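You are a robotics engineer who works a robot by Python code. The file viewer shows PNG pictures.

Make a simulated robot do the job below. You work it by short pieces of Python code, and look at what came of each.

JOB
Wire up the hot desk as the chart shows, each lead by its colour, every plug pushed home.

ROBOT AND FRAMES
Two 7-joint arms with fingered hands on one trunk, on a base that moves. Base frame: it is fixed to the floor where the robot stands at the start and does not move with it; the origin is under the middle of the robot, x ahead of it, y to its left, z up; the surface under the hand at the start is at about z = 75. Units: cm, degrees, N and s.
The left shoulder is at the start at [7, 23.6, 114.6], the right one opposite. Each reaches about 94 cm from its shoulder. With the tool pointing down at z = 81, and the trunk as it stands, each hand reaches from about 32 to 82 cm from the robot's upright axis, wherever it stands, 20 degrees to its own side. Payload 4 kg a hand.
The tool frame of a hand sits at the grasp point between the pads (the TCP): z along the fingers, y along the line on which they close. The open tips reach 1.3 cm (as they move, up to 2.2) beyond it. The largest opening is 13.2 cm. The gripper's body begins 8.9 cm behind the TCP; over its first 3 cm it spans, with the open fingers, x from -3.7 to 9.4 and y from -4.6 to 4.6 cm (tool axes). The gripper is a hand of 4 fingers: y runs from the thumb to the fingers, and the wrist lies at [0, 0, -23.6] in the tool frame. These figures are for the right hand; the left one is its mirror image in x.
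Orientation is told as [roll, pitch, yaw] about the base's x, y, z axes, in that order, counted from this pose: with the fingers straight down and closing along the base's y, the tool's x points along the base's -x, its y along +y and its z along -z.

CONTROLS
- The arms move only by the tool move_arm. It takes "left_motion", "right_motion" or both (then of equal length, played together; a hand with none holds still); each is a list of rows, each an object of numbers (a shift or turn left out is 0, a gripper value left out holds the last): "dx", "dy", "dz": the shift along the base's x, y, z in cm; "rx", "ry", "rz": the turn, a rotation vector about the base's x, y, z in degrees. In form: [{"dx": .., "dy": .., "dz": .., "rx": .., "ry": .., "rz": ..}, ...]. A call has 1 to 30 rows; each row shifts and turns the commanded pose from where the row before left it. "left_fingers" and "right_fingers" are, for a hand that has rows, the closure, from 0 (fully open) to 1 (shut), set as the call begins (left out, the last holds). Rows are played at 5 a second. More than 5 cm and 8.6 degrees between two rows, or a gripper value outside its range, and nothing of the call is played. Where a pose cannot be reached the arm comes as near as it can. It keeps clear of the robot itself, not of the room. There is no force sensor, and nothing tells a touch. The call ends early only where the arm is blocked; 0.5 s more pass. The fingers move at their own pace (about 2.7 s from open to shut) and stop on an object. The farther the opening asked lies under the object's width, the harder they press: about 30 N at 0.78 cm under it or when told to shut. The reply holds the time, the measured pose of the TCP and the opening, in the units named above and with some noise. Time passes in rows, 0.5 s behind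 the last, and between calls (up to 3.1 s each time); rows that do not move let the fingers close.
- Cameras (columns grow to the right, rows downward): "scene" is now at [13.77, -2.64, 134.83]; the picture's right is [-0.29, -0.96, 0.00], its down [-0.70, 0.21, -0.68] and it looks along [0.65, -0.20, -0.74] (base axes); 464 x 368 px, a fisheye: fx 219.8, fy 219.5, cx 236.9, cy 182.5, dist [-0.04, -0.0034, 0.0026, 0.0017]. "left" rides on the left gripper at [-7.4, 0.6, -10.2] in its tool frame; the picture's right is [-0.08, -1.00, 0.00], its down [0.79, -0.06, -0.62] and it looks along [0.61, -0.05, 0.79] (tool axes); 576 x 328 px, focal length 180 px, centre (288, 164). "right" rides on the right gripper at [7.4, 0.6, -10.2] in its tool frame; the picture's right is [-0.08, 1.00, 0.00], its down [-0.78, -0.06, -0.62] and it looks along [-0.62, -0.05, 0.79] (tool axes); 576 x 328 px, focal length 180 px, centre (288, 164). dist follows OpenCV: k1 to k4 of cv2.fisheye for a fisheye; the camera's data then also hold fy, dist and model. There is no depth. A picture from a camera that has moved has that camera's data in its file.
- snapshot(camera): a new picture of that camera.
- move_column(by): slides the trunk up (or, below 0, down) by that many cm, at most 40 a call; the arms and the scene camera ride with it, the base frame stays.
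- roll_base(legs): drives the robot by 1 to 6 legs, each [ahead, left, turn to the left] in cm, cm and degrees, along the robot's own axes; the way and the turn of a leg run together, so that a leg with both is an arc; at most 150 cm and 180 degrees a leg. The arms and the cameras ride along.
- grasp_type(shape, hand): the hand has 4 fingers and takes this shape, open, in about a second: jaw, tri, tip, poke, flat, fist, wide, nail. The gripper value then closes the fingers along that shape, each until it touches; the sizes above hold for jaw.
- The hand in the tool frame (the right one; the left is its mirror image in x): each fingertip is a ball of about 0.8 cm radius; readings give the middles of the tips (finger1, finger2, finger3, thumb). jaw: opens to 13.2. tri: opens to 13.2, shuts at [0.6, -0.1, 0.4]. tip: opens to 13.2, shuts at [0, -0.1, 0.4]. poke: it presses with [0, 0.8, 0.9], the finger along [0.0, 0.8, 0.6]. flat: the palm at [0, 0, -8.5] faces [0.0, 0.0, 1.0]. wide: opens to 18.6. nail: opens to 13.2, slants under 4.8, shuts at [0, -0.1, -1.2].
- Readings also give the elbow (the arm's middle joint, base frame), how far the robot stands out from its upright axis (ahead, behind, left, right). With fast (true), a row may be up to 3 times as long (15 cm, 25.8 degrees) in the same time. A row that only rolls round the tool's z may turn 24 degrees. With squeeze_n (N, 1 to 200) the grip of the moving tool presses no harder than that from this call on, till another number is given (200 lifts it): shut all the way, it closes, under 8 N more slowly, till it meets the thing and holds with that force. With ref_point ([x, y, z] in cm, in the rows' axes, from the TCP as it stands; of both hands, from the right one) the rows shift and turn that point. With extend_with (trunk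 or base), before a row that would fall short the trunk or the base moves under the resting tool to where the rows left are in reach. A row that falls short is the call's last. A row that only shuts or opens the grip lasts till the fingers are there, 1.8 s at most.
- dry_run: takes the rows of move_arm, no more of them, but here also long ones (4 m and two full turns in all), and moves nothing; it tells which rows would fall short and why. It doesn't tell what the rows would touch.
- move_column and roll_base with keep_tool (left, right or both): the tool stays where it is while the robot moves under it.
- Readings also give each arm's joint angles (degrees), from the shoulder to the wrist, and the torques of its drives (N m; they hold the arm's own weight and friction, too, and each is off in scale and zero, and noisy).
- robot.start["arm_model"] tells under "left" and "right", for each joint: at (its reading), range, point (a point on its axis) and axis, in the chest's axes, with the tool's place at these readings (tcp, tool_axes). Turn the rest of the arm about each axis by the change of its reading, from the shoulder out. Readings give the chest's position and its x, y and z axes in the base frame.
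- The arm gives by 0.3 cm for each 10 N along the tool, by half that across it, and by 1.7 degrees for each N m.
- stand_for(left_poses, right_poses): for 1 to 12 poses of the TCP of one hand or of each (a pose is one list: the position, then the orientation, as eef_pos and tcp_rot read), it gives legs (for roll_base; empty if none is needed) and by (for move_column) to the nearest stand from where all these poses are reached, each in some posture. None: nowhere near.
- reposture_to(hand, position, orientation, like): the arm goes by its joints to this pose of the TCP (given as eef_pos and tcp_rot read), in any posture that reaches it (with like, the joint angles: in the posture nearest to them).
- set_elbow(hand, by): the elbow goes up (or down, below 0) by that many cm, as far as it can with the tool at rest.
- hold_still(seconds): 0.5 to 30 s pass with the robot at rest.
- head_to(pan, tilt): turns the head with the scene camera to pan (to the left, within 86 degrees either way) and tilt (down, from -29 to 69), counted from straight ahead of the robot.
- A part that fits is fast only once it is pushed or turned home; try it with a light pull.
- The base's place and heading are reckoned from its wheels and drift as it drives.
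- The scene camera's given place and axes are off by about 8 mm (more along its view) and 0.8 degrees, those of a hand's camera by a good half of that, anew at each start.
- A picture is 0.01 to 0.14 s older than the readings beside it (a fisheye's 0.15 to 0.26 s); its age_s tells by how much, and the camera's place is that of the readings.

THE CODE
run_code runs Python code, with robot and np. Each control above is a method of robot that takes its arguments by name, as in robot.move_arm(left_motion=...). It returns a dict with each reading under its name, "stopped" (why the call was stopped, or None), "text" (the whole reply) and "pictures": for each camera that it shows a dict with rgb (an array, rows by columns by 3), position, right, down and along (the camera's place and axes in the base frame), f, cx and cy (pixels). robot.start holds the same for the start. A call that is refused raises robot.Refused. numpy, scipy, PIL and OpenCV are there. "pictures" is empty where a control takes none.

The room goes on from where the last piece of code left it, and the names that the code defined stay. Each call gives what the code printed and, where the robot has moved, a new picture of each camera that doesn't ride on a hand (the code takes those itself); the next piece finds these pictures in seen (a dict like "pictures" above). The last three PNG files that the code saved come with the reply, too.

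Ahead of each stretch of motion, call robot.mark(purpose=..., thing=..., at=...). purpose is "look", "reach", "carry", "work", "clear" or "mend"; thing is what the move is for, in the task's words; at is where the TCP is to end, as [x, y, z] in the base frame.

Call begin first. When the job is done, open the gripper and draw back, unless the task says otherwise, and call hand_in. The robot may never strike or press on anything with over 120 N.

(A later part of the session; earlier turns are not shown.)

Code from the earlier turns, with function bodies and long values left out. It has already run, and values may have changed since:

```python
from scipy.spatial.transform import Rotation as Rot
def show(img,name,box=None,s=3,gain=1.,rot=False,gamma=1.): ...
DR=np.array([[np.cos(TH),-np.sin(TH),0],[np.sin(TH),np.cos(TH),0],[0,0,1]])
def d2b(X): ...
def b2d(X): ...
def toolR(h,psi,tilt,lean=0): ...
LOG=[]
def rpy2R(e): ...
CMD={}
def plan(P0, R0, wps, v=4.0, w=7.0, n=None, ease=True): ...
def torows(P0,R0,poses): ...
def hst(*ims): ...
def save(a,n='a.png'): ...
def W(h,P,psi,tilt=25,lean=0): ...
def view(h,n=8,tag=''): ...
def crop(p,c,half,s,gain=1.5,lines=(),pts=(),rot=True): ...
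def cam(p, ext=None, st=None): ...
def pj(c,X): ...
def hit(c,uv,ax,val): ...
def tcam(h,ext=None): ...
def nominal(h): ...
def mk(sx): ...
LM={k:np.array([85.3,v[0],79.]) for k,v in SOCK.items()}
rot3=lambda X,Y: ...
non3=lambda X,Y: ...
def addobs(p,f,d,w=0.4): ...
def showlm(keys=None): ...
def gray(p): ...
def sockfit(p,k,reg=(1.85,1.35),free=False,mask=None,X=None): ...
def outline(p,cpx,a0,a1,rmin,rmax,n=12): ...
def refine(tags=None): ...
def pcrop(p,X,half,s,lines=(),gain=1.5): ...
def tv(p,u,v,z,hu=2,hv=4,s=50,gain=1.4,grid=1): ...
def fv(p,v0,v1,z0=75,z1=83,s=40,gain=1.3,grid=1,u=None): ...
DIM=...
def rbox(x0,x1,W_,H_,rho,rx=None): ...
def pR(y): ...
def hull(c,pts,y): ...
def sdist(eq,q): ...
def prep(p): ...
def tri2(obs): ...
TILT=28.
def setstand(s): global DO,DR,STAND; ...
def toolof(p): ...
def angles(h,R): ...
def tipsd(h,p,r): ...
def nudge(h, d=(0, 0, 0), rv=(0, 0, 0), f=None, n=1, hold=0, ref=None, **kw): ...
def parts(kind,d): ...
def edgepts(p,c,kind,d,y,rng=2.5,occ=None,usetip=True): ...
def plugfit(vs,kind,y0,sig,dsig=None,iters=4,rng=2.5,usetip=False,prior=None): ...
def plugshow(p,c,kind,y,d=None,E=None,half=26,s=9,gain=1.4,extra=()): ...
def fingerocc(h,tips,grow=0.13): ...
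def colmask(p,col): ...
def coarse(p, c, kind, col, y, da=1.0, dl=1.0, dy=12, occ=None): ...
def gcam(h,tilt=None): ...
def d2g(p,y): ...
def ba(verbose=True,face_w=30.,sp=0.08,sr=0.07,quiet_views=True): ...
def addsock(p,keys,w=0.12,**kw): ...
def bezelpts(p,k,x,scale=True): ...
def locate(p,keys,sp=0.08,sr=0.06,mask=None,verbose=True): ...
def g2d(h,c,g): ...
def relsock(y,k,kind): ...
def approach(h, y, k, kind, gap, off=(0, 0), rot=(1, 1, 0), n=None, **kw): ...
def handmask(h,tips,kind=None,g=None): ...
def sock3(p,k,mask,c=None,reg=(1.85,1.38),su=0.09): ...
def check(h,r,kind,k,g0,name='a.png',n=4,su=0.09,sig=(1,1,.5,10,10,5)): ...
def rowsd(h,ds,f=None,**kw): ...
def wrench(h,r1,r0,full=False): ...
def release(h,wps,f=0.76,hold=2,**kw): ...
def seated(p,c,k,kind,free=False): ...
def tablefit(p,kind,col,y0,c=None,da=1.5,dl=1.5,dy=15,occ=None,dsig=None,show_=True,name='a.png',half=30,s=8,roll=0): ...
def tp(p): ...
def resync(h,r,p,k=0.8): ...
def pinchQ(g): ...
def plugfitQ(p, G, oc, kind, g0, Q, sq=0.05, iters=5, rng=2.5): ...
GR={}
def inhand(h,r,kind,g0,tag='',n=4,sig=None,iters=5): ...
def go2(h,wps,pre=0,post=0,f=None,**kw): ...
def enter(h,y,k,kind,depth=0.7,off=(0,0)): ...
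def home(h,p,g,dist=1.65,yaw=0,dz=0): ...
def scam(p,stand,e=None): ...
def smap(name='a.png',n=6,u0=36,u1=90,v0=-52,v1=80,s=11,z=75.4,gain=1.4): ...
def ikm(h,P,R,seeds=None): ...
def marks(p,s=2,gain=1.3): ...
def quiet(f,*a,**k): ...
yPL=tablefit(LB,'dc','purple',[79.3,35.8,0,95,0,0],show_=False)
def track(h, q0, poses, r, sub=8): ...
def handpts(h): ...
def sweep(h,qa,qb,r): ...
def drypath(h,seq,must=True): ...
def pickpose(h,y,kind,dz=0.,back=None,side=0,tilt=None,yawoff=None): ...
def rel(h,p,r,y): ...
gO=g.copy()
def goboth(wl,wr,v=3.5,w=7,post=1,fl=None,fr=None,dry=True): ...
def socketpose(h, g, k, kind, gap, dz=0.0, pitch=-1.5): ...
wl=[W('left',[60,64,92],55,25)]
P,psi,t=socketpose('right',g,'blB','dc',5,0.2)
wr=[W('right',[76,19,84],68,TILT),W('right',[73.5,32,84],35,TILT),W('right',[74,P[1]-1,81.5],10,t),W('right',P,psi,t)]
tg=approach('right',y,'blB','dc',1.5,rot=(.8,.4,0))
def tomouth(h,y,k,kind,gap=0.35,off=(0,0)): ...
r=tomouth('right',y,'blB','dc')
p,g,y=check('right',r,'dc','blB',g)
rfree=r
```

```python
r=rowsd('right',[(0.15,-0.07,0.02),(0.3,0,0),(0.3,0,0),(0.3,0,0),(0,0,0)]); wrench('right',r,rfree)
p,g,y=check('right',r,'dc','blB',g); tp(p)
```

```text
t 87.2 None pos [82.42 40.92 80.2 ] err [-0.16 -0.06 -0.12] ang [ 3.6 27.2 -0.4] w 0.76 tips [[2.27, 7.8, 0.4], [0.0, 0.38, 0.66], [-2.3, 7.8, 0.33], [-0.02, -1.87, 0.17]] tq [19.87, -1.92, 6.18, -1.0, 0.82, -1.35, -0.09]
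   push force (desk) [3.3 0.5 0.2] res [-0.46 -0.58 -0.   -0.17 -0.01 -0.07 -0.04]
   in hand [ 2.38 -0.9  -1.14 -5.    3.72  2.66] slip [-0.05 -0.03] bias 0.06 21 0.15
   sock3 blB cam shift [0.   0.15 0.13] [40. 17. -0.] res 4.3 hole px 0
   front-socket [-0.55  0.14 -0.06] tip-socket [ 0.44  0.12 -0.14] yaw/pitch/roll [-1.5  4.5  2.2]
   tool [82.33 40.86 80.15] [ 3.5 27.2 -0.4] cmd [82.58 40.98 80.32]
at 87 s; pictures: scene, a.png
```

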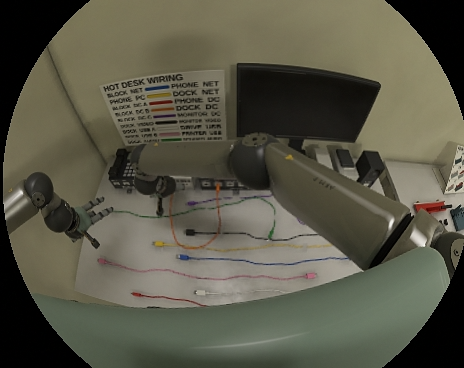

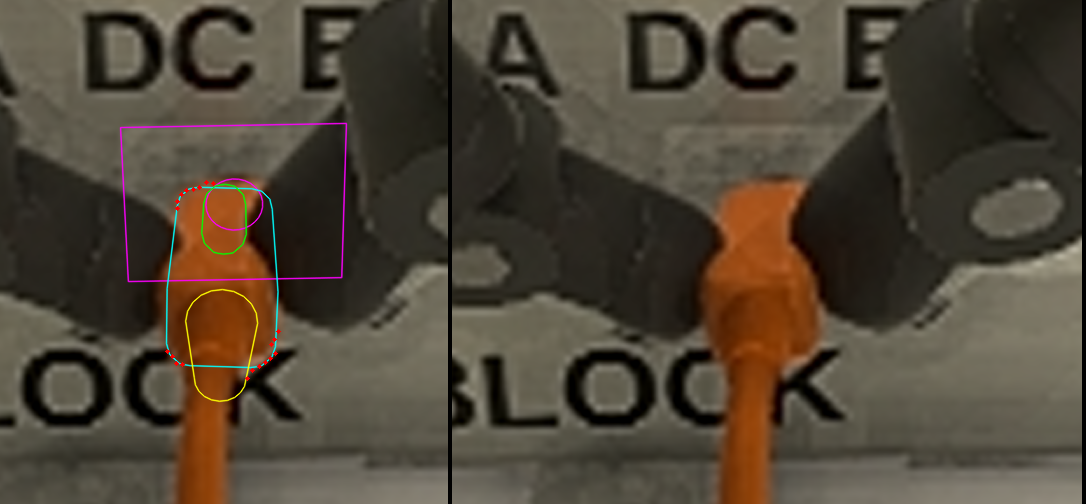

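```python
def home(h,p,g,dist=1.65,yaw=0,dz=0,dv=0):
    P_=b2d(CMD[h][0]); ref=P_+toolof(p)[1]@toolR(h,0,TILT).T@(g[:3]+pR(g)@GR[h])
    P0,R0=CMD[h]; c=d2b(ref); poses=[]
    for i,(a,b,e) in enumerate([(.2,0,1),(.4,.2,1),(.6,.5,1),(.8,.8,1),(1,1,1),(1,1,1)]):
        q=Rot.from_euler('z',yaw*b,degrees=True).as_matrix(); poses.append((c+q@(P0-c)+DR@np.array([dist*a,dv*e,dz*e]),q@R0))
    r=robot.move_arm(**{h+'_motion':torows(P0,R0,poses)}); CMD[h]=poses[-1]; LOG.append(r)
    print('t',r['clock'],r['stopped'],'pos',b2d(r[h+'_eef_pos']).round(2),'err',((np.array(r[h+'_eef_pos'])-CMD[h][0])@DR).round(2),'ang',angles(h,DR.T@rpy2R(r[h+'_tcp_rot'])).round(1),'w',r[h+'_grip_width'],'tips',r[h+'_fingertips'])
    return r
r=home('right',p,g,1.55,3.5,-0.07,-0.07); wrench('right',r,rfree)
g0=np.array([2.35,-1.0,-1.0,-7,0,0])
p,g,y=check('right',r,'dc','blB',g0); tp(p)
```

```text
t 88.5 None pos [82.6  40.97 80.29] err [-1.48  0.07  0.04] ang [ 6.8 26.3 -0.4] w 0.88 tips [[2.27, 7.8, 0.4], [0.05, 0.52, 0.6], [-2.3, 7.8, 0.33], [-0.01, -1.8, 0.11]]
   push force (desk) [24.1  6.3 -3.8] res [-0.4  -0.75  0.09 -0.3  -0.02 -0.06 -0.35]
   in hand [  2.27  -1.06  -1.21 -15.61   5.94  -1.59] slip [-0.05 -0.02] bias 0.17 21 0.21
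   sock3 blB cam shift [0.   0.08 0.07] [30. 20.  0.] res 4.4 hole px 0
   front-socket [-0.27  0.26 -0.11] tip-socket [ 0.71  0.11 -0.24] yaw/pitch/roll [-8.8  7.5 -2.4]
   tool [82.69 41.08 80.26] [ 6.9 26.3 -0.4] cmd [84.08 40.9  80.25]
at 89 s; pictures: scene, a.png
```

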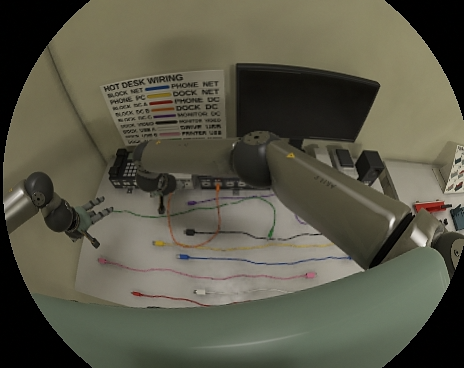

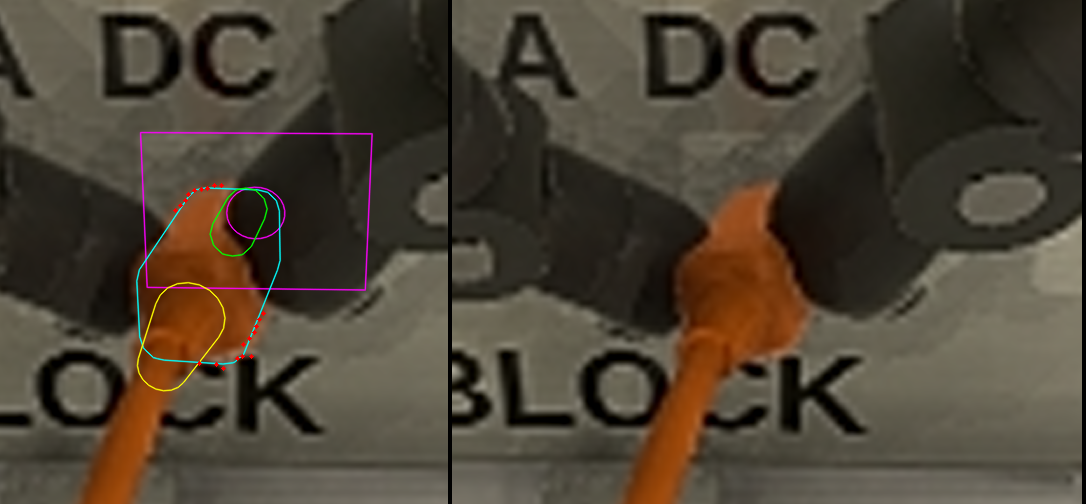

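```python
robot.mark(purpose='mend',thing='orange plug cocked in BLOCK DC B',at=list(d2b([82.5,40.5,80.1])))
r=rowsd('right',[(-0.7,-0.05,0),(-0.65,-0.15,-0.05),(0,-0.2,-0.1),(0,0,0)]); wrench('right',r,rfree)
g0=np.array([2.3,-1.05,-1.1,-12,3,0])
p,g,y=check('right',r,'dc','blB',g0); tp(p)
```

```text
t 89.5 None pos [82.5  40.56 80.11] err [-0.24  0.06  0.01] ang [ 7.  27.1 -0.3] w 0.84 tips [[2.27, 7.8, 0.4], [0.05, 0.52, 0.6], [-2.3, 7.8, 0.33], [-0.01, -1.8, 0.11]] tq [19.65, 0.09, 5.72, -1.96, 0.45, -1.32, -0.11]
   push force (desk) [ 4.5 -0.7 -2.3] res [ 0.11 -0.15  0.36 -0.29 -0.01  0.04 -0.06]
   in hand [ 2.38 -0.9  -1.03 -8.18  1.47 -3.17] slip [-0.05 -0.02] bias 0.28 24 0.17
   sock3 blB cam shift [-0.    0.09  0.07] [43. 15. -0.] res 4.5 hole px 0
   front-socket [-0.27  0.05 -0.15] tip-socket [ 0.72  0.03 -0.2 ] yaw/pitch/roll [-1.3  2.5 -3.5]
   tool [82.58 40.67 80.03] [ 6.9 27.  -0.2] cmd [82.73 40.5  80.1 ]
at 90 s; pictures: scene, a.png
```

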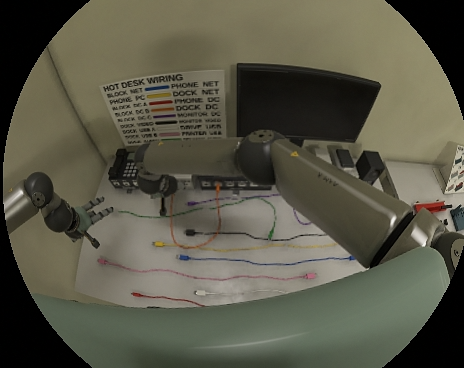

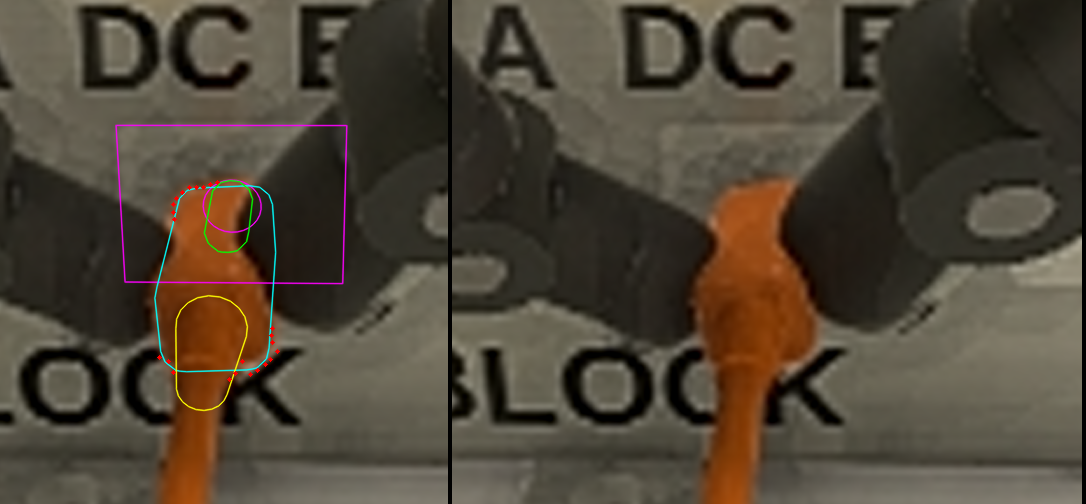

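```python
def axisview(h,p,r,k,kind,gap,roll=0,g=None,s=12,name='a.png',gain=2.):
    m=handmask(h,r[h+'_fingertips'],kind,g); c=quiet(sock3,p,k,m); y=np.r_[LM[k]-[gap,0,0],0,0,roll]; d=DIM[kind]; t=np.linspace(0,6.283,30)
    ring=lambda x,r_: pj(c,y[:3]+np.c_[np.full(30,x),r_*np.cos(t),r_*np.sin(t)])
    rect=lambda x: pj(c,y[:3]+np.array([[x,a*d[1]/2,b*d[2]/2] for a,b in [(1,1),(-1,1),(-1,-1),(1,-1),(1,1)]])@pR(y).T)
    ls=[(rect(0),(0,255,0)),(rect(-d[0]),(0,255,255)),(ring(-d[0]-d[7],d[9]),(255,255,0)),(pj(c,[LM[k],LM[k]-[6,0,0]]),(255,0,255))]
    cen=pj(c,y[:3]-[1.5,0,0]); save(hst(crop(p,cen,(26,30),s,gain,ls),crop(p,cen,(26,30),s,gain)),name)
p=view('right',10); axisview('right',p,r,'blB','dc',0.5,-15,g)
```

```text
at 90 s; pictures: a.png
```

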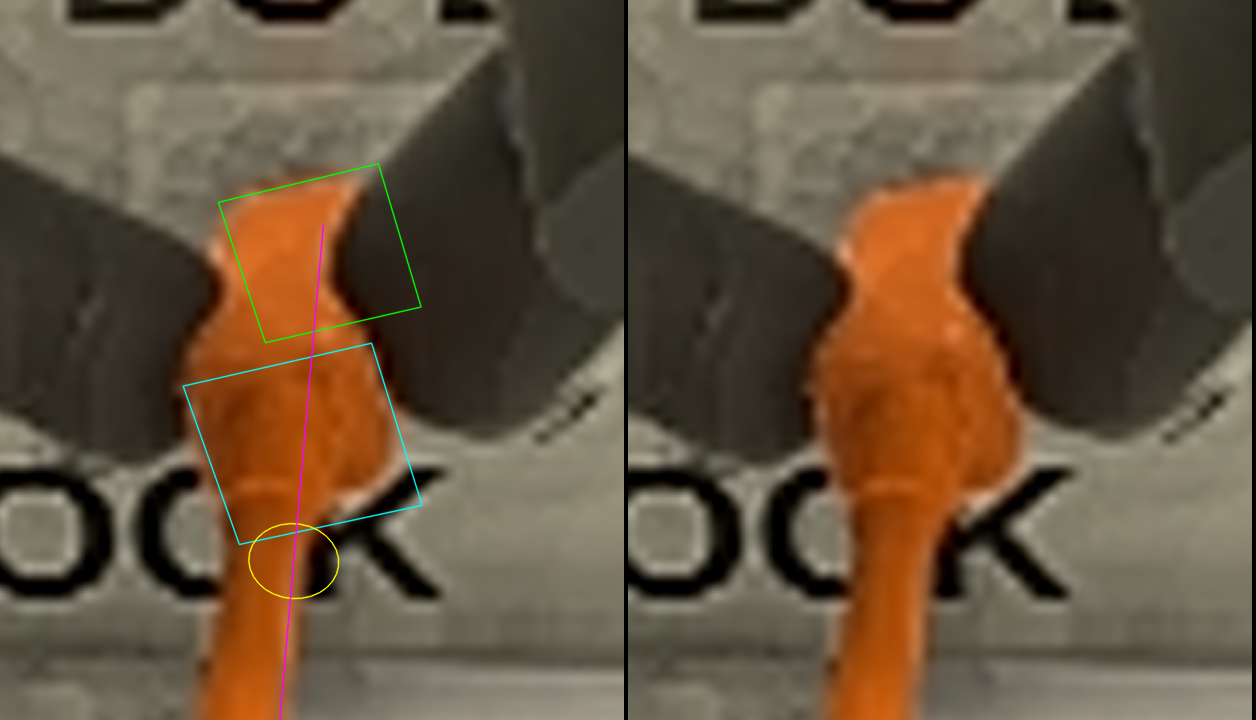

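```python
r=rowsd('right',[(0.05,-0.12,-0.15),(0.25,-0.02,-0.02),(0.25,-0.02,-0.02),(0.25,0,0),(0,0,0)]); wrench('right',r,rfree)
p=view('right',6); tp(p); axisview('right',p,r,'blB','dc',0.15,-15,g)
```

```text
t 90.8 None pos [83.01 40.58 79.87] err [-0.52  0.24 -0.04] ang [ 7.4 26.8 -0.2] w 0.83 tips [[2.27, 7.8, 0.4], [0.05, 0.52, 0.6], [-2.3, 7.8, 0.33], [-0.01, -1.8, 0.11]] tq [21.52, 3.55, 4.75, -3.73, 0.0, -2.46, 0.02]
   push force (desk) [ 8.2 -3.7 -1.2] res [-0.14 -0.01  0.2  -0.02 -0.   -0.01  0.07]
   tool [82.92 40.52 79.9 ] [ 7.2 26.8 -0.1] cmd [83.53 40.34 79.91]
at 91 s; pictures: scene, a.png
```

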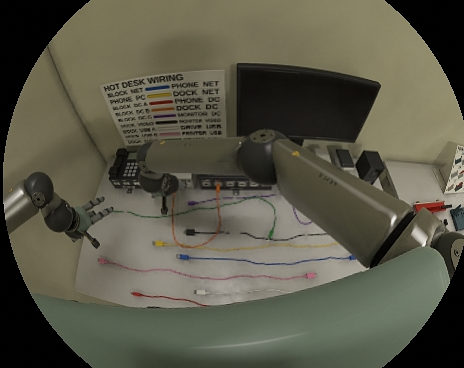

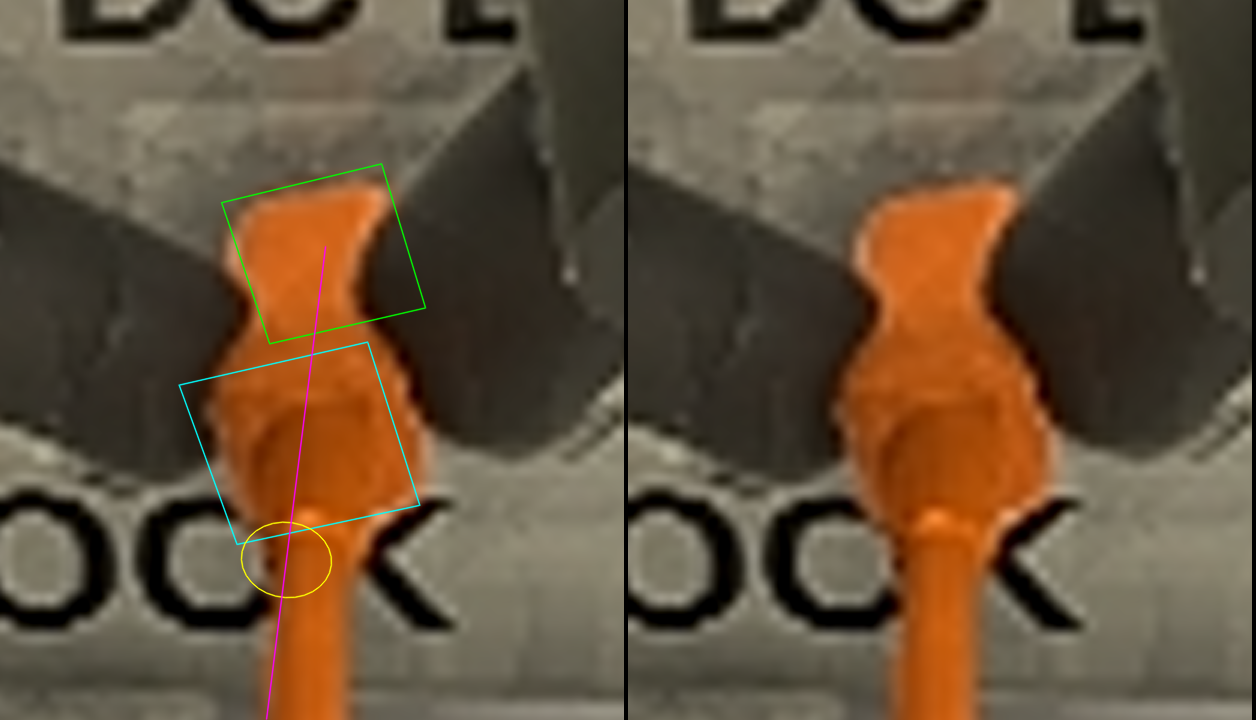

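```python
robot.mark(purpose='work',thing='orange plug into BLOCK DC B',at=list(d2b([83,40.5,79.9])))
r=rowsd('right',[(0.25,0.1,0),(0.3,0,0),(0,0,0)]); wrench('right',r,rfree)
p=view('right',6); tp(p); axisview('right',p,r,'blB','dc',0.1,-12,g)
```

```text
t 91.5 None pos [83.13 40.55 79.9 ] err [-0.95  0.11 -0.01] ang [ 7.2 26.6 -0.2] w 0.83 tips [[2.27, 7.8, 0.4], [0.05, 0.52, 0.6], [-2.3, 7.8, 0.33], [-0.01, -1.8, 0.11]] tq [23.91, 3.73, 4.69, -5.29, 1.38, -3.32, -0.18]
   push force (desk) [14.4  0.2 -2.6] res [-0.22 -0.73 -0.14 -0.28 -0.02 -0.04 -0.13]
   tool [83.09 40.67 79.97] [ 7.2 26.7 -0.1] cmd [84.08 40.44 79.91]
at 92 s; pictures: scene, a.png
```

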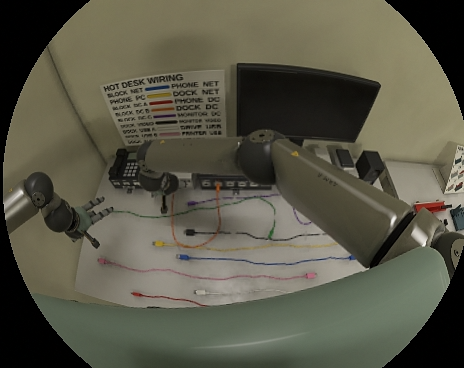

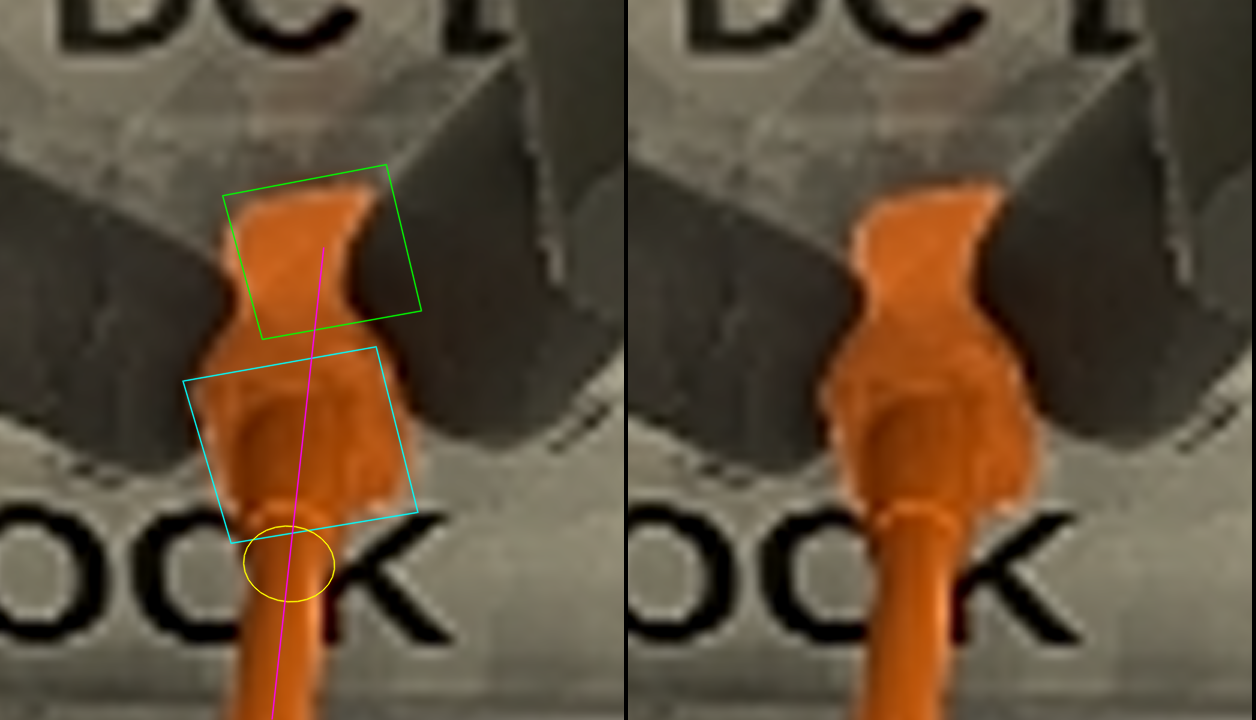

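```python
pprev=p
r=rowsd('right',[(0.35,-0.02,-0.02),(0,0,0)]); wrench('right',r,rfree)
p=view('right',6); tp(p)
cen=pj(gcam('right'),[2.4,-1,-0.3]); save(hst(crop(pprev,cen,(24,26),9,2),crop(p,cen,(24,26),9,2)))
```

```text
t 92.0 None pos [83.17 40.56 79.86] err [-1.26  0.14 -0.03] ang [ 7.2 26.5 -0.3] w 0.84 tips [[2.27, 7.8, 0.4], [0.05, 0.52, 0.6], [-2.3, 7.8, 0.33], [-0.01, -1.8, 0.11]] tq [26.46, 5.68, 4.72, -6.84, 2.36, -4.5, -0.25]
   push force (desk) [20.8  2.1 -2.9] res [-0.64 -0.69 -0.09 -0.06 -0.01 -0.12 -0.2 ]
   tool [83.27 40.55 79.96] [ 7.3 26.5 -0.2] cmd [84.43 40.42 79.89]
at 92 s; pictures: scene, a.png
```

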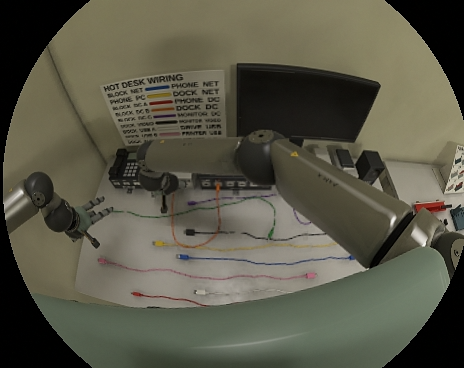

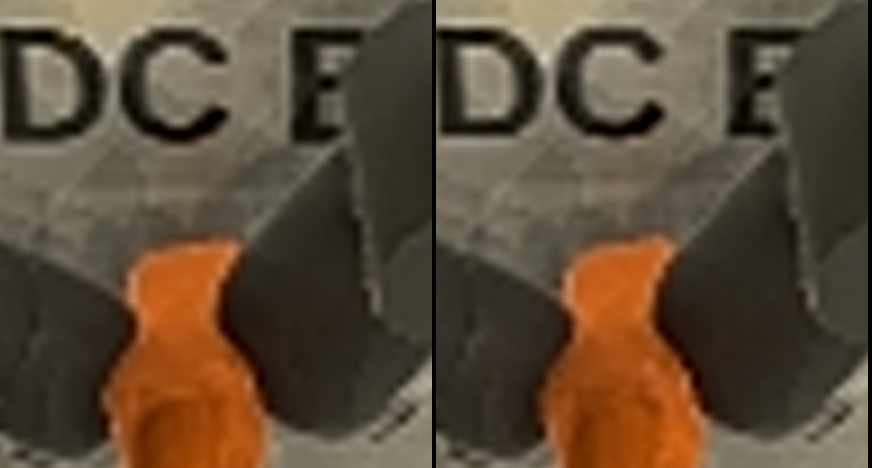

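```python
def unload(h,r,pull=0.15):
    e=((np.array(r[h+'_eef_pos'])-CMD[h][0])@DR); d=e[0]-0.2-pull
    return rowsd(h,[(d/2,0,0),(d/2,0,0)])
r=unload('right',r); wrench('right',r,rfree)
robot.mark(purpose='reach',thing='purple lead, left plug',at=list(d2b([79,32.7,76.4])))
P0=b2d(CMD['right'][0])
wp=[W('right',P0+[-0.9,0,2.8],7,27),W('right',[77,35,85],50,TILT),W('right',[77.3,31,82.5],99,TILT)]
drypath('right',wp+[W('right',[78.8,32.7,76.4],100,TILT)])
r=go2('right',wp,pre=2,post=1,f=0.76)
p=view('right',6,tag='R9'); R9=p; tp(p); resync('right',r,p)
yPL=tablefit(p,'dc','purple',yPL,occ=fingerocc('right',r['right_fingertips']),da=1.5,dl=1.5,roll=10)
show(p,'b.png',(130,50,480,250),4.5,1.4,rot=True)
```

```text
t 92.9 None pos [82.93 40.32 79.74] err [ 0.11 -0.1  -0.15] ang [ 7.1 27.4  0. ] w 0.78 tips [[2.27, 7.8, 0.4], [0.05, 0.52, 0.6], [-2.3, 7.8, 0.33], [0.0, -1.78, 0.15]] tq [15.68, -1.47, 5.19, 0.46, -1.38, 0.24, 0.0]
   push force (desk) [-5.3 -5.7 -0.9] res [ 0.46  0.19  0.25 -0.2  -0.    0.1   0.05]
every row is in reach
t 98.7 None rows 19 pos [77.23 31.05 82.49] err [-0.07  0.05 -0.01] ang [98.9 27.9 -0.4] w 3.25 q [85.0, 15.0, -116.0, 88.0, -35.0, 4.0, -17.0] tips [[2.26, 10.13, -1.02], [0.04, 2.43, 0.48], [-2.29, 10.16, -1.1], [0.08, -2.49, 0.41]]
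   tool [77.18 30.98 82.48] [99.  27.9 -0.3] cmd [77.3 31.  82.5]
   on table [78.75 35.   75.56 98.23  0.   -0.42] (67, 0.109)
at 99 s; pictures: scene, a.png, b.png
```

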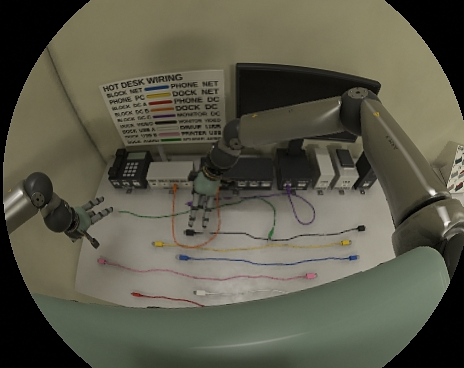

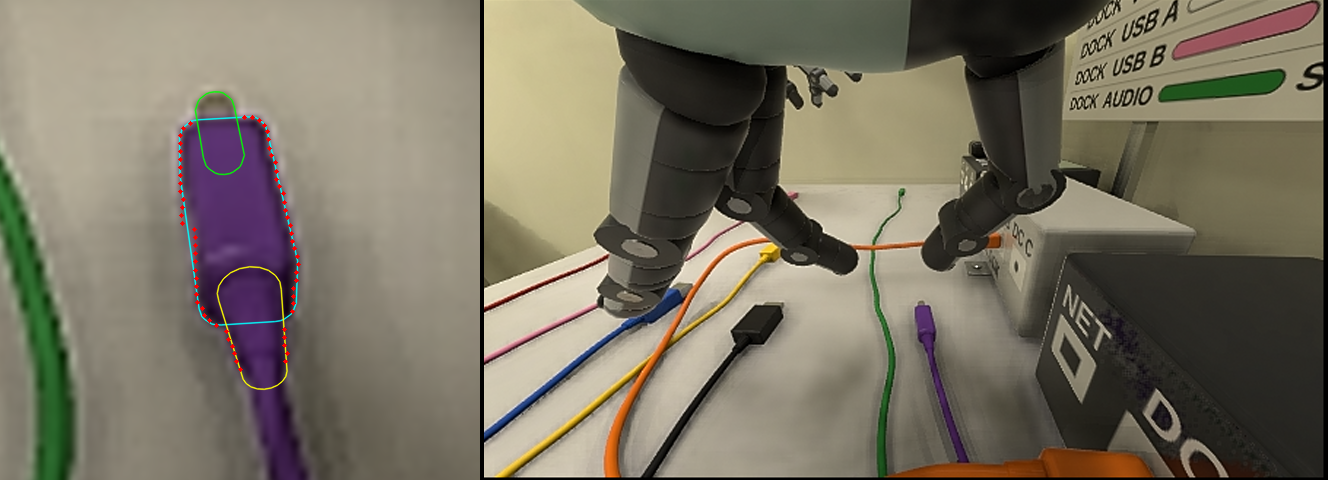

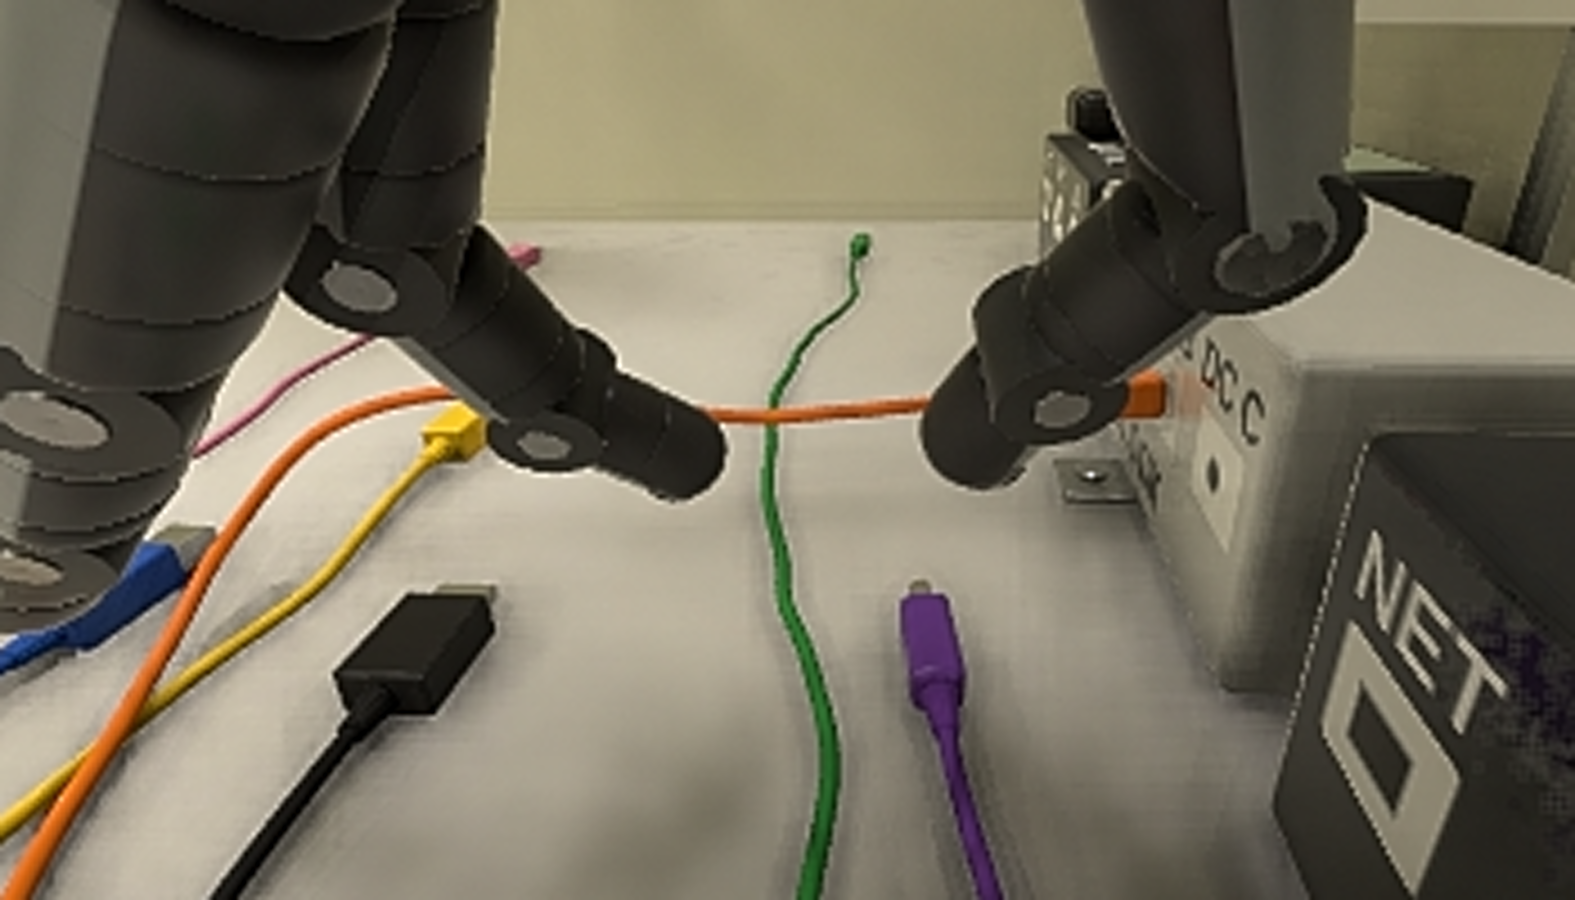

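```python
def descend(h,y,kind,col,f=None,dz=0.,side=0,yawoff=None,back=None,via=2.,roll=6):
    P,psi,t=pickpose(h,y,kind,dz=dz,side=side,yawoff=yawoff,back=back); fw=np.array([np.cos(np.radians(psi)),np.sin(np.radians(psi)),0])
    r=go2(h,[W(h,P-0.3*fw+[0,0,via],psi,t),W(h,P,psi,t)],post=1,v=2.2,f=f)
    p=view(h,4); tp(p); oc=fingerocc(h,r[h+'_fingertips'])
    y2,d,E,q=plugfit([(p,cam(p),oc)],kind,y,[1,1,0.1,10,0,roll],None,iters=6); print('   plug',y2.round(2),q); rel(h,p,r,y2)
    save(hst(plugshow(p,cam(p),kind,y2,d,E[0],half=28,s=7),crop(p,pj(gcam(h),[0,0,-.5]),(70,28),7,1.7)))
    return r,p,y2
r,p,y=descend('right',yPL,'dc','purple',dz=-0.1)
```

```text
t 100.4 None rows 6 pos [79.01 32.59 76.62] err [ 0.01 -0.05  0.3 ] ang [ 1.015e+02  2.800e+01 -1.000e-01] w 3.38 q [79.0, 8.0, -119.0, 73.0, -32.0, 10.0, -24.0] tips [[2.26, 10.13, -1.02], [0.04, 2.33, 0.39], [-2.29, 10.16, -1.1], [0.05, -2.42, 0.39]]
   tool [78.86 32.63 76.44] [ 1.015e+02  2.790e+01 -1.000e-01] cmd [79.   32.63 76.32]
   plug [78.68 35.16 75.47 98.3   0.   -0.53] (67, 0.134)
   tips rel. plug [[-5.57, 10.16, 0.79], [-2.52, 2.52, 0.6], [-1.6, 10.42, 2.99], [-2.26, -2.22, 0.6]]
at 100 s; pictures: scene, a.png
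```

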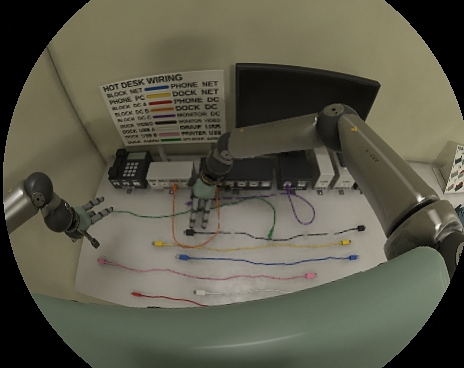

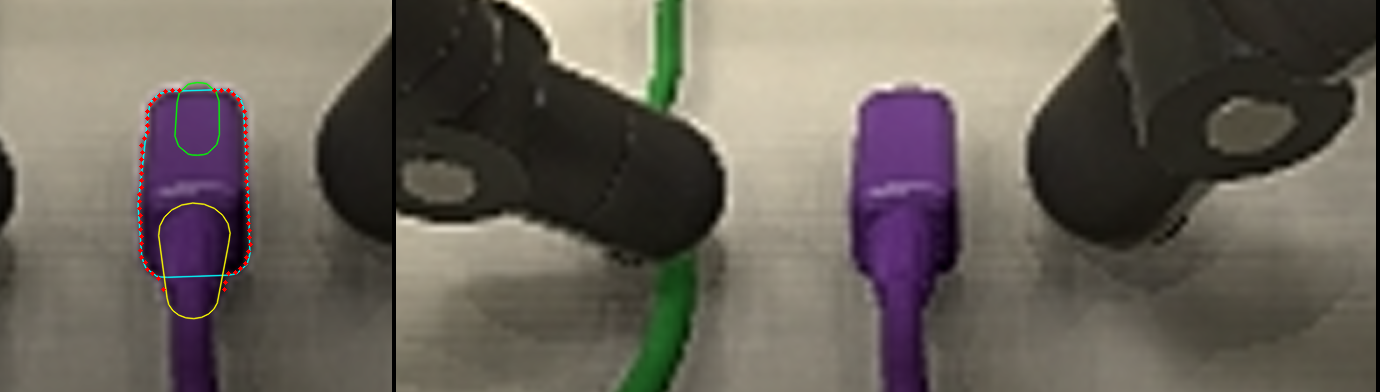

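```python
rprev=r
r=rowsd('right',[(0,0.05,0.35),(0,0.1,0),(0,0,-0.25),(0,0,-0.3),(0,0,0)],f=0.845); wrench('right',r,rprev)
p=view('right',4); tp(p); oc=fingerocc('right',r['right_fingertips'])
y2,d,E,q=plugfit([(p,cam(p),oc)],'dc',y,[1,1,0.1,10,0,6],None,iters=6); print('   plug',y2.round(2),q); rel('right',p,r,y2)
save(hst(plugshow(p,cam(p),'dc',y2,d,E[0],half=28,s=7),crop(p,pj(gcam('right'),[0,0,-.5]),(60,28),8,1.7)))
```

```text
t 101.9 None pos [79.11 32.6  76.55] err [ 0.11 -0.18  0.43] ang [101.4  28.3   0. ] w 2.07 tips [[2.24, 10.14, -1.13], [0.03, 1.75, 0.46], [-2.27, 10.08, -1.12], [-0.06, -1.93, 0.34]] tq [17.01, 2.16, 4.63, -2.04, -0.01, -0.9, -0.11]
   push force (desk) [-1.7 -1.1 -0.6] res [ 0.12 -0.25 -0.17 -0.11 -0.01  0.02 -0.11]
   tool [79.06 32.77 76.49] [101.2  28.3   0. ] cmd [79.   32.78 76.12]
   plug [78.84 35.19 75.5  98.53  0.    0.44] (68, 0.145)
   tips rel. plug [[-5.4, 10.15, 0.92], [-2.31, 1.89, 0.57], [-1.42, 10.27, 3.05], [-2.12, -1.78, 0.71]]
at 102 s; pictures: scene, a.png
```

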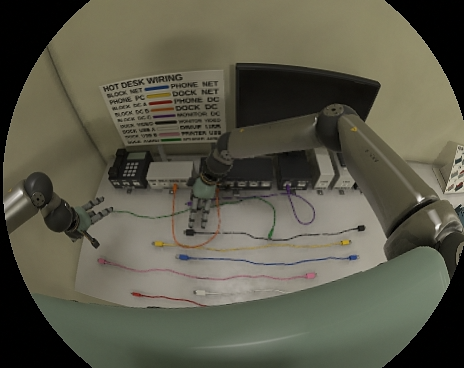

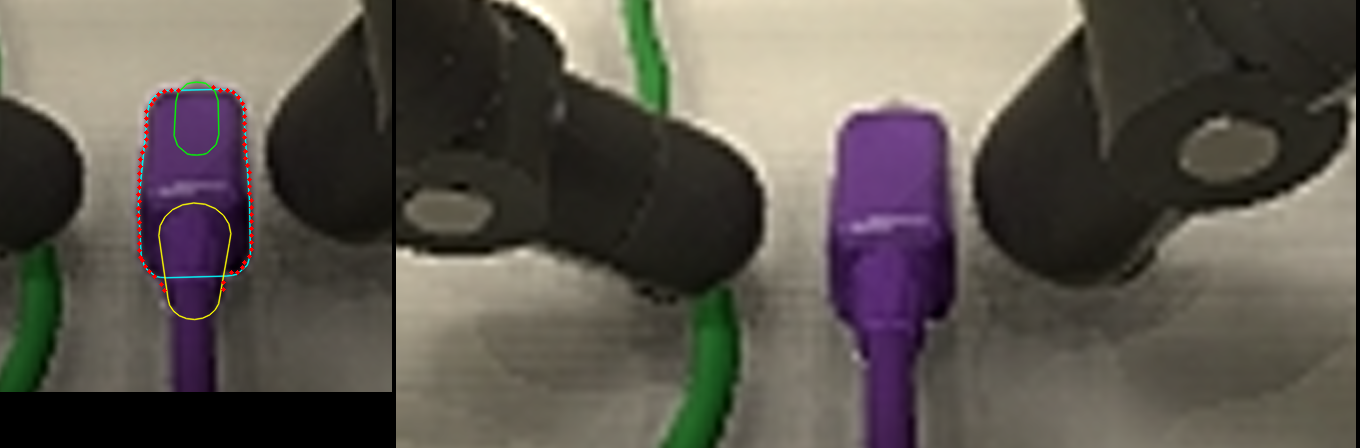

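```python
robot.mark(purpose='mend',thing='green cord under the fingertip',at=list(d2b([79,32.7,76.3])))
r=rowsd('right',[(-0.25,-0.05,0.1),(-0.25,-0.05,0),(0,0,0)],f=0.775)
r=rowsd('right',[(0,0,0.8)])
r=rowsd('right',[(0.5,0.1,0),(0,0,0),(0,0,-0.45),(0,0,-0.4),(0,0,0)],f=0.865)
p=view('right',4); tp(p); oc=fingerocc('right',r['right_fingertips'])
y2,d,E,q=plugfit([(p,cam(p),oc)],'dc',y,[1,1,0.1,10,0,6],None,iters=6); print('   plug',y2.round(2),q); rel('right',p,r,y2)
save(hst(plugshow(p,cam(p),'dc',y2,d,E[0],half=28,s=7),crop(p,pj(gcam('right'),[0,0,-.5]),(60,28),7,1.7)))
```

```text
t 103.0 None pos [78.82 32.64 76.6 ] err [ 0.32 -0.04  0.38] ang [101.2  28.1  -0.2] w 3.31 tips [[2.31, 10.33, -1.2], [-0.03, 2.24, 0.48], [-2.27, 10.08, -1.12], [-0.06, -2.74, 0.48]] tq [16.51, 1.07, 4.95, -0.35, -0.52, 0.36, -0.13]
t 103.7 None pos [78.57 32.52 76.89] err [ 0.08 -0.17 -0.13] ang [ 1.012e+02  2.790e+01 -1.000e-01] w 3.09 tips [[2.31, 10.33, -1.2], [-0.02, 3.13, 0.73], [-2.27, 10.08, -1.12], [-0.06, -2.35, 0.31]] tq [20.9, 1.7, 7.9, -0.99, 0.88, -0.05, -0.04]
t 105.2 None pos [79.09 32.56 76.43] err [ 0.09 -0.22  0.26] ang [101.3  28.1  -0.3] w 1.8 tips [[2.35, 10.22, -1.18], [0.02, 1.52, 0.57], [-2.35, 10.1, -0.99], [-0.03, -1.67, 0.32]] tq [18.2, 1.41, 5.9, -1.62, 0.35, -0.37, -0.08]
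   tool [79.08 32.59 76.43] [101.2  28.1  -0.3] cmd [79.   32.78 76.17]
   plug [78.66 35.13 75.46 98.42  0.   -0.71] (54, 0.137)
   tips rel. plug [[-5.7, 10.04, 0.85], [-2.39, 1.49, 0.44], [-1.46, 10.13, 2.89], [-2.31, -1.7, 0.7]]
at 105 s; pictures: scene, a.png
```

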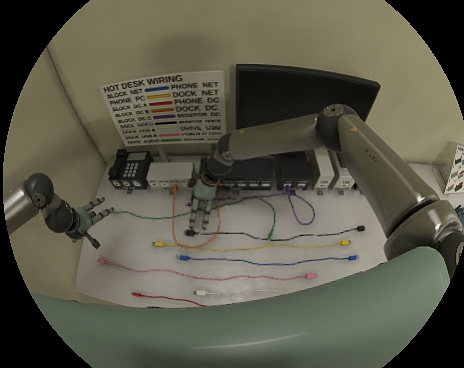

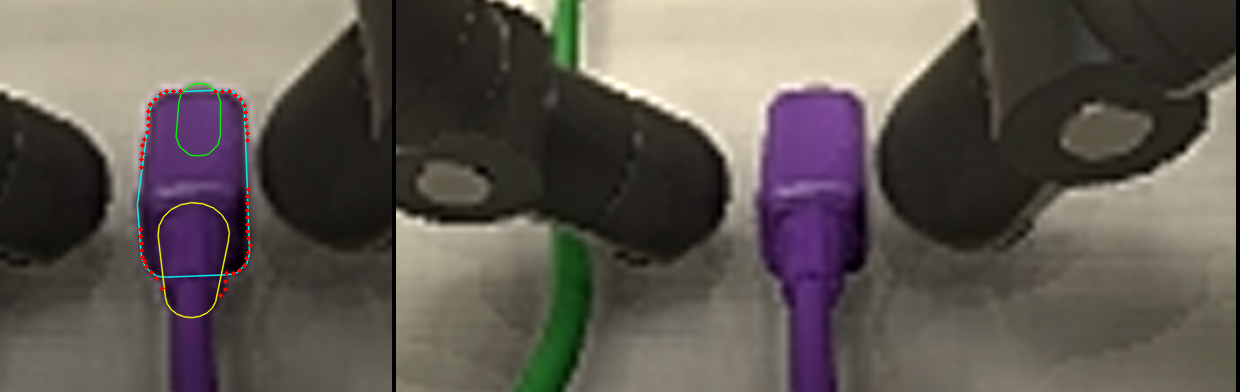

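```python
robot.mark(purpose='reach',thing='purple lead, left plug',at=list(d2b([79,32.7,76.4])))
def grip(h,kind,col,y,p0,d=(0,0,0),hold=4,sq=25):
    r=rowsd(h,[d]+[(0,0,0)]*hold,f=1.0,squeeze_n=sq)
    p=view(h,4); oc=fingerocc(h,r[h+'_fingertips']); G=gcam(h); g=d2g(p0,y); g[1]=(r[h+'_fingertips'][1][1]+r[h+'_fingertips'][3][1]+0.18)/2*(1 if h=='right' else -1)+np.sin(np.radians(g[3]))*2.2
    if col not in('white','black'): g=coarse(p,G,kind,col,g,.4,.4,8,oc)
    g,_,E,q=plugfit([(p,G,oc)],kind,g,[1,1,.06,10,2,8],None,iters=6); GR[h]=pinchQ(g); print('   grip',g.round(2),q,'Q',GR[h].round(2))
    save(hst(plugshow(p,G,kind,g,None,E[0],half=28,s=7),crop(p,pj(G,[0,0,-.5]),(50,28),7,1.7)))
    return r,p,g
r,p,g=grip('right','dc','purple',y2,p,d=(-0.03,0.12,0.15))
```

```text
t 106.7 None pos [79.01 32.72 76.51] err [ 0.04 -0.18  0.19] ang [101.3  28.    0. ] w 0.94 tips [[2.29, 9.18, -0.35], [-0.06, 1.15, 0.49], [-2.33, 8.93, -0.18], [0.05, -1.2, 0.21]] tq [19.61, 0.62, 7.02, -1.73, 0.61, -0.18, -0.13]
   grip [ 2.6  -0.04 -0.97 -2.59 -0.43 -3.02] (25, 0.108) Q [-2.39 -0.03  0.53]
at 107 s; pictures: scene, a.png
```

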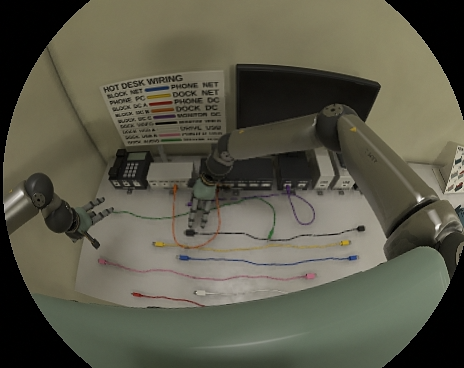

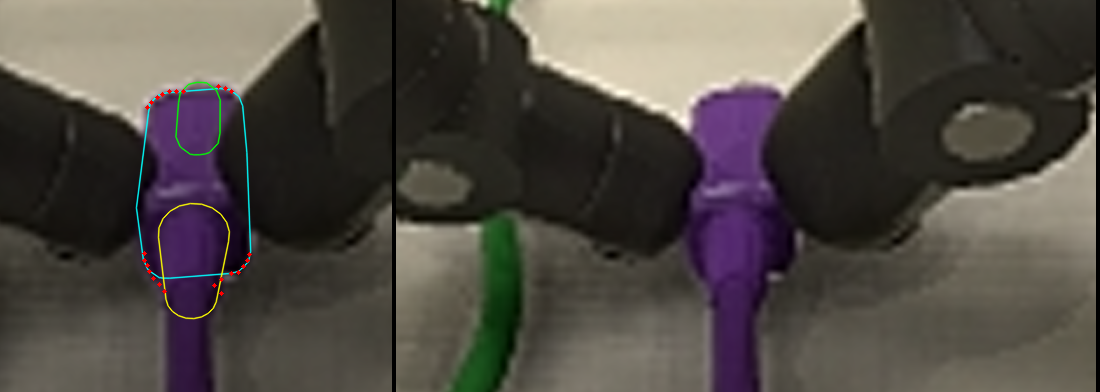

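```python
robot.mark(purpose='carry',thing='purple lead to BLOCK DC C',at=list(d2b([82.8,35.8,80.2])))
P0=b2d(CMD['right'][0]); P,psi,t=socketpose('right',g,'blC','dc',4,0.15); print(P,psi)
wp=[W('right',P0+[-0.3,0,2.5],99,TILT),W('right',[76,33,83],55,TILT),W('right',[75.5,35,83],12,TILT),W('right',P,psi,t)]
drypath('right',wp)
r=go2('right',wp,post=1,v=3)
p,g,y=check('right',r,'dc','blC',g); tp(p)
```

```text
[77.72647613 35.61222779 80.37731114] 2.59435831942093
every row is in reach
t 110.7 None rows 18 pos [77.8  35.48 80.23] err [ 0.07 -0.13 -0.15] ang [ 2.6 26.6 -0. ] w 0.88 q [70.0, -11.0, -102.0, 70.0, -75.0, -42.0, 87.0] tips [[2.33, 7.83, 0.5], [-0.06, 1.15, 0.49], [-2.29, 7.76, 0.45], [0.02, -1.32, 0.26]]
   in hand [ 2.58 -0.   -0.89 -0.45 -2.89 -3.48] slip [-0.05 -0.03] bias 0.14 29 0.09
   sock3 blC cam shift [-0.01  0.14  0.06] [102. -18. -87.] res 4.9 hole px 30
   front-socket [-5.09  0.04  0.2 ] tip-socket [-4.09  0.08  0.22] yaw/pitch/roll [ 2.1 -1.4 -3.6]
   tool [77.67 35.49 80.27] [ 2.6 26.5 -0.1] cmd [77.73 35.61 80.38]
at 111 s; pictures: scene, a.png
```

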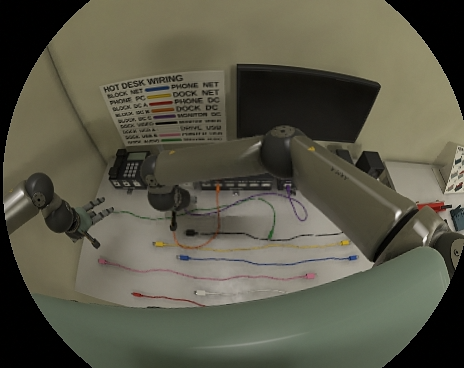

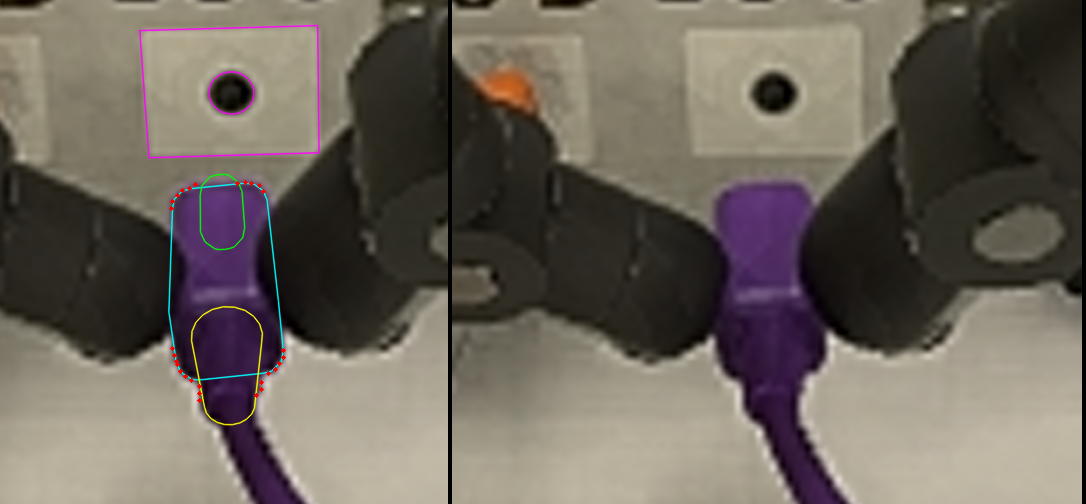

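```python
def align(h,y,k,kind,gap=1.0,rot=(1,.6,0),off=(0,0)):
    tip=y[:3]+pR(y)@[DIM[kind][4],0,0]; cur=LM[k][0]-tip[0]
    a=approach(h,y,k,kind,gap+0.5*(cur-gap),off,rot); b=approach(h,y,k,kind,gap,off,rot); P0,R0=CMD[h]
    poses=[((P0+a[0])/2,Rot.from_rotvec(Rot.from_matrix(a[1]@R0.T).as_rotvec()/2).as_matrix()@R0),a,(a[0]*.35+b[0]*.65,b[1]),b,b]
    r=robot.move_arm(**{h+'_motion':torows(P0,R0,poses)}); CMD[h]=b; LOG.append(r)
    print('t',r['clock'],r['stopped'],'pos',b2d(r[h+'_eef_pos']).round(2),'err',((np.array(r[h+'_eef_pos'])-CMD[h][0])@DR).round(2),'ang',angles(h,DR.T@rpy2R(r[h+'_tcp_rot'])).round(1),'w',r[h+'_grip_width'],'tips',r[h+'_fingertips'])
    return r
r=align('right',y,'blC','dc',1.0)
p,g,y=check('right',r,'dc','blC',g); tp(p); rfree=r
```

```text
t 112.1 None pos [80.78 35.63 80.28] err [-0.05 -0.03  0.07] ang [ 0.9 25.5 -0.2] w 0.88 tips [[2.33, 7.83, 0.5], [-0.06, 1.15, 0.49], [-2.29, 7.76, 0.45], [0.02, -1.32, 0.26]]
   in hand [ 2.6  -0.01 -0.9  -0.27 -2.64 -2.05] slip [-0.03 -0.02] bias 0.09 29 0.12
   sock3 blC cam shift [ 0.    0.1  -0.05] [ 81. -15. -75.] res 7.2 hole px 15
   front-socket [-1.96  0.15  0.06] tip-socket [-0.96  0.16  0.07] yaw/pitch/roll [ 0.5 -0.2 -2.3]
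   tool [80.79 35.72 80.29] [ 0.8 25.6 -0.2] cmd [80.83 35.66 80.21]
at 112 s; pictures: scene, a.png
```

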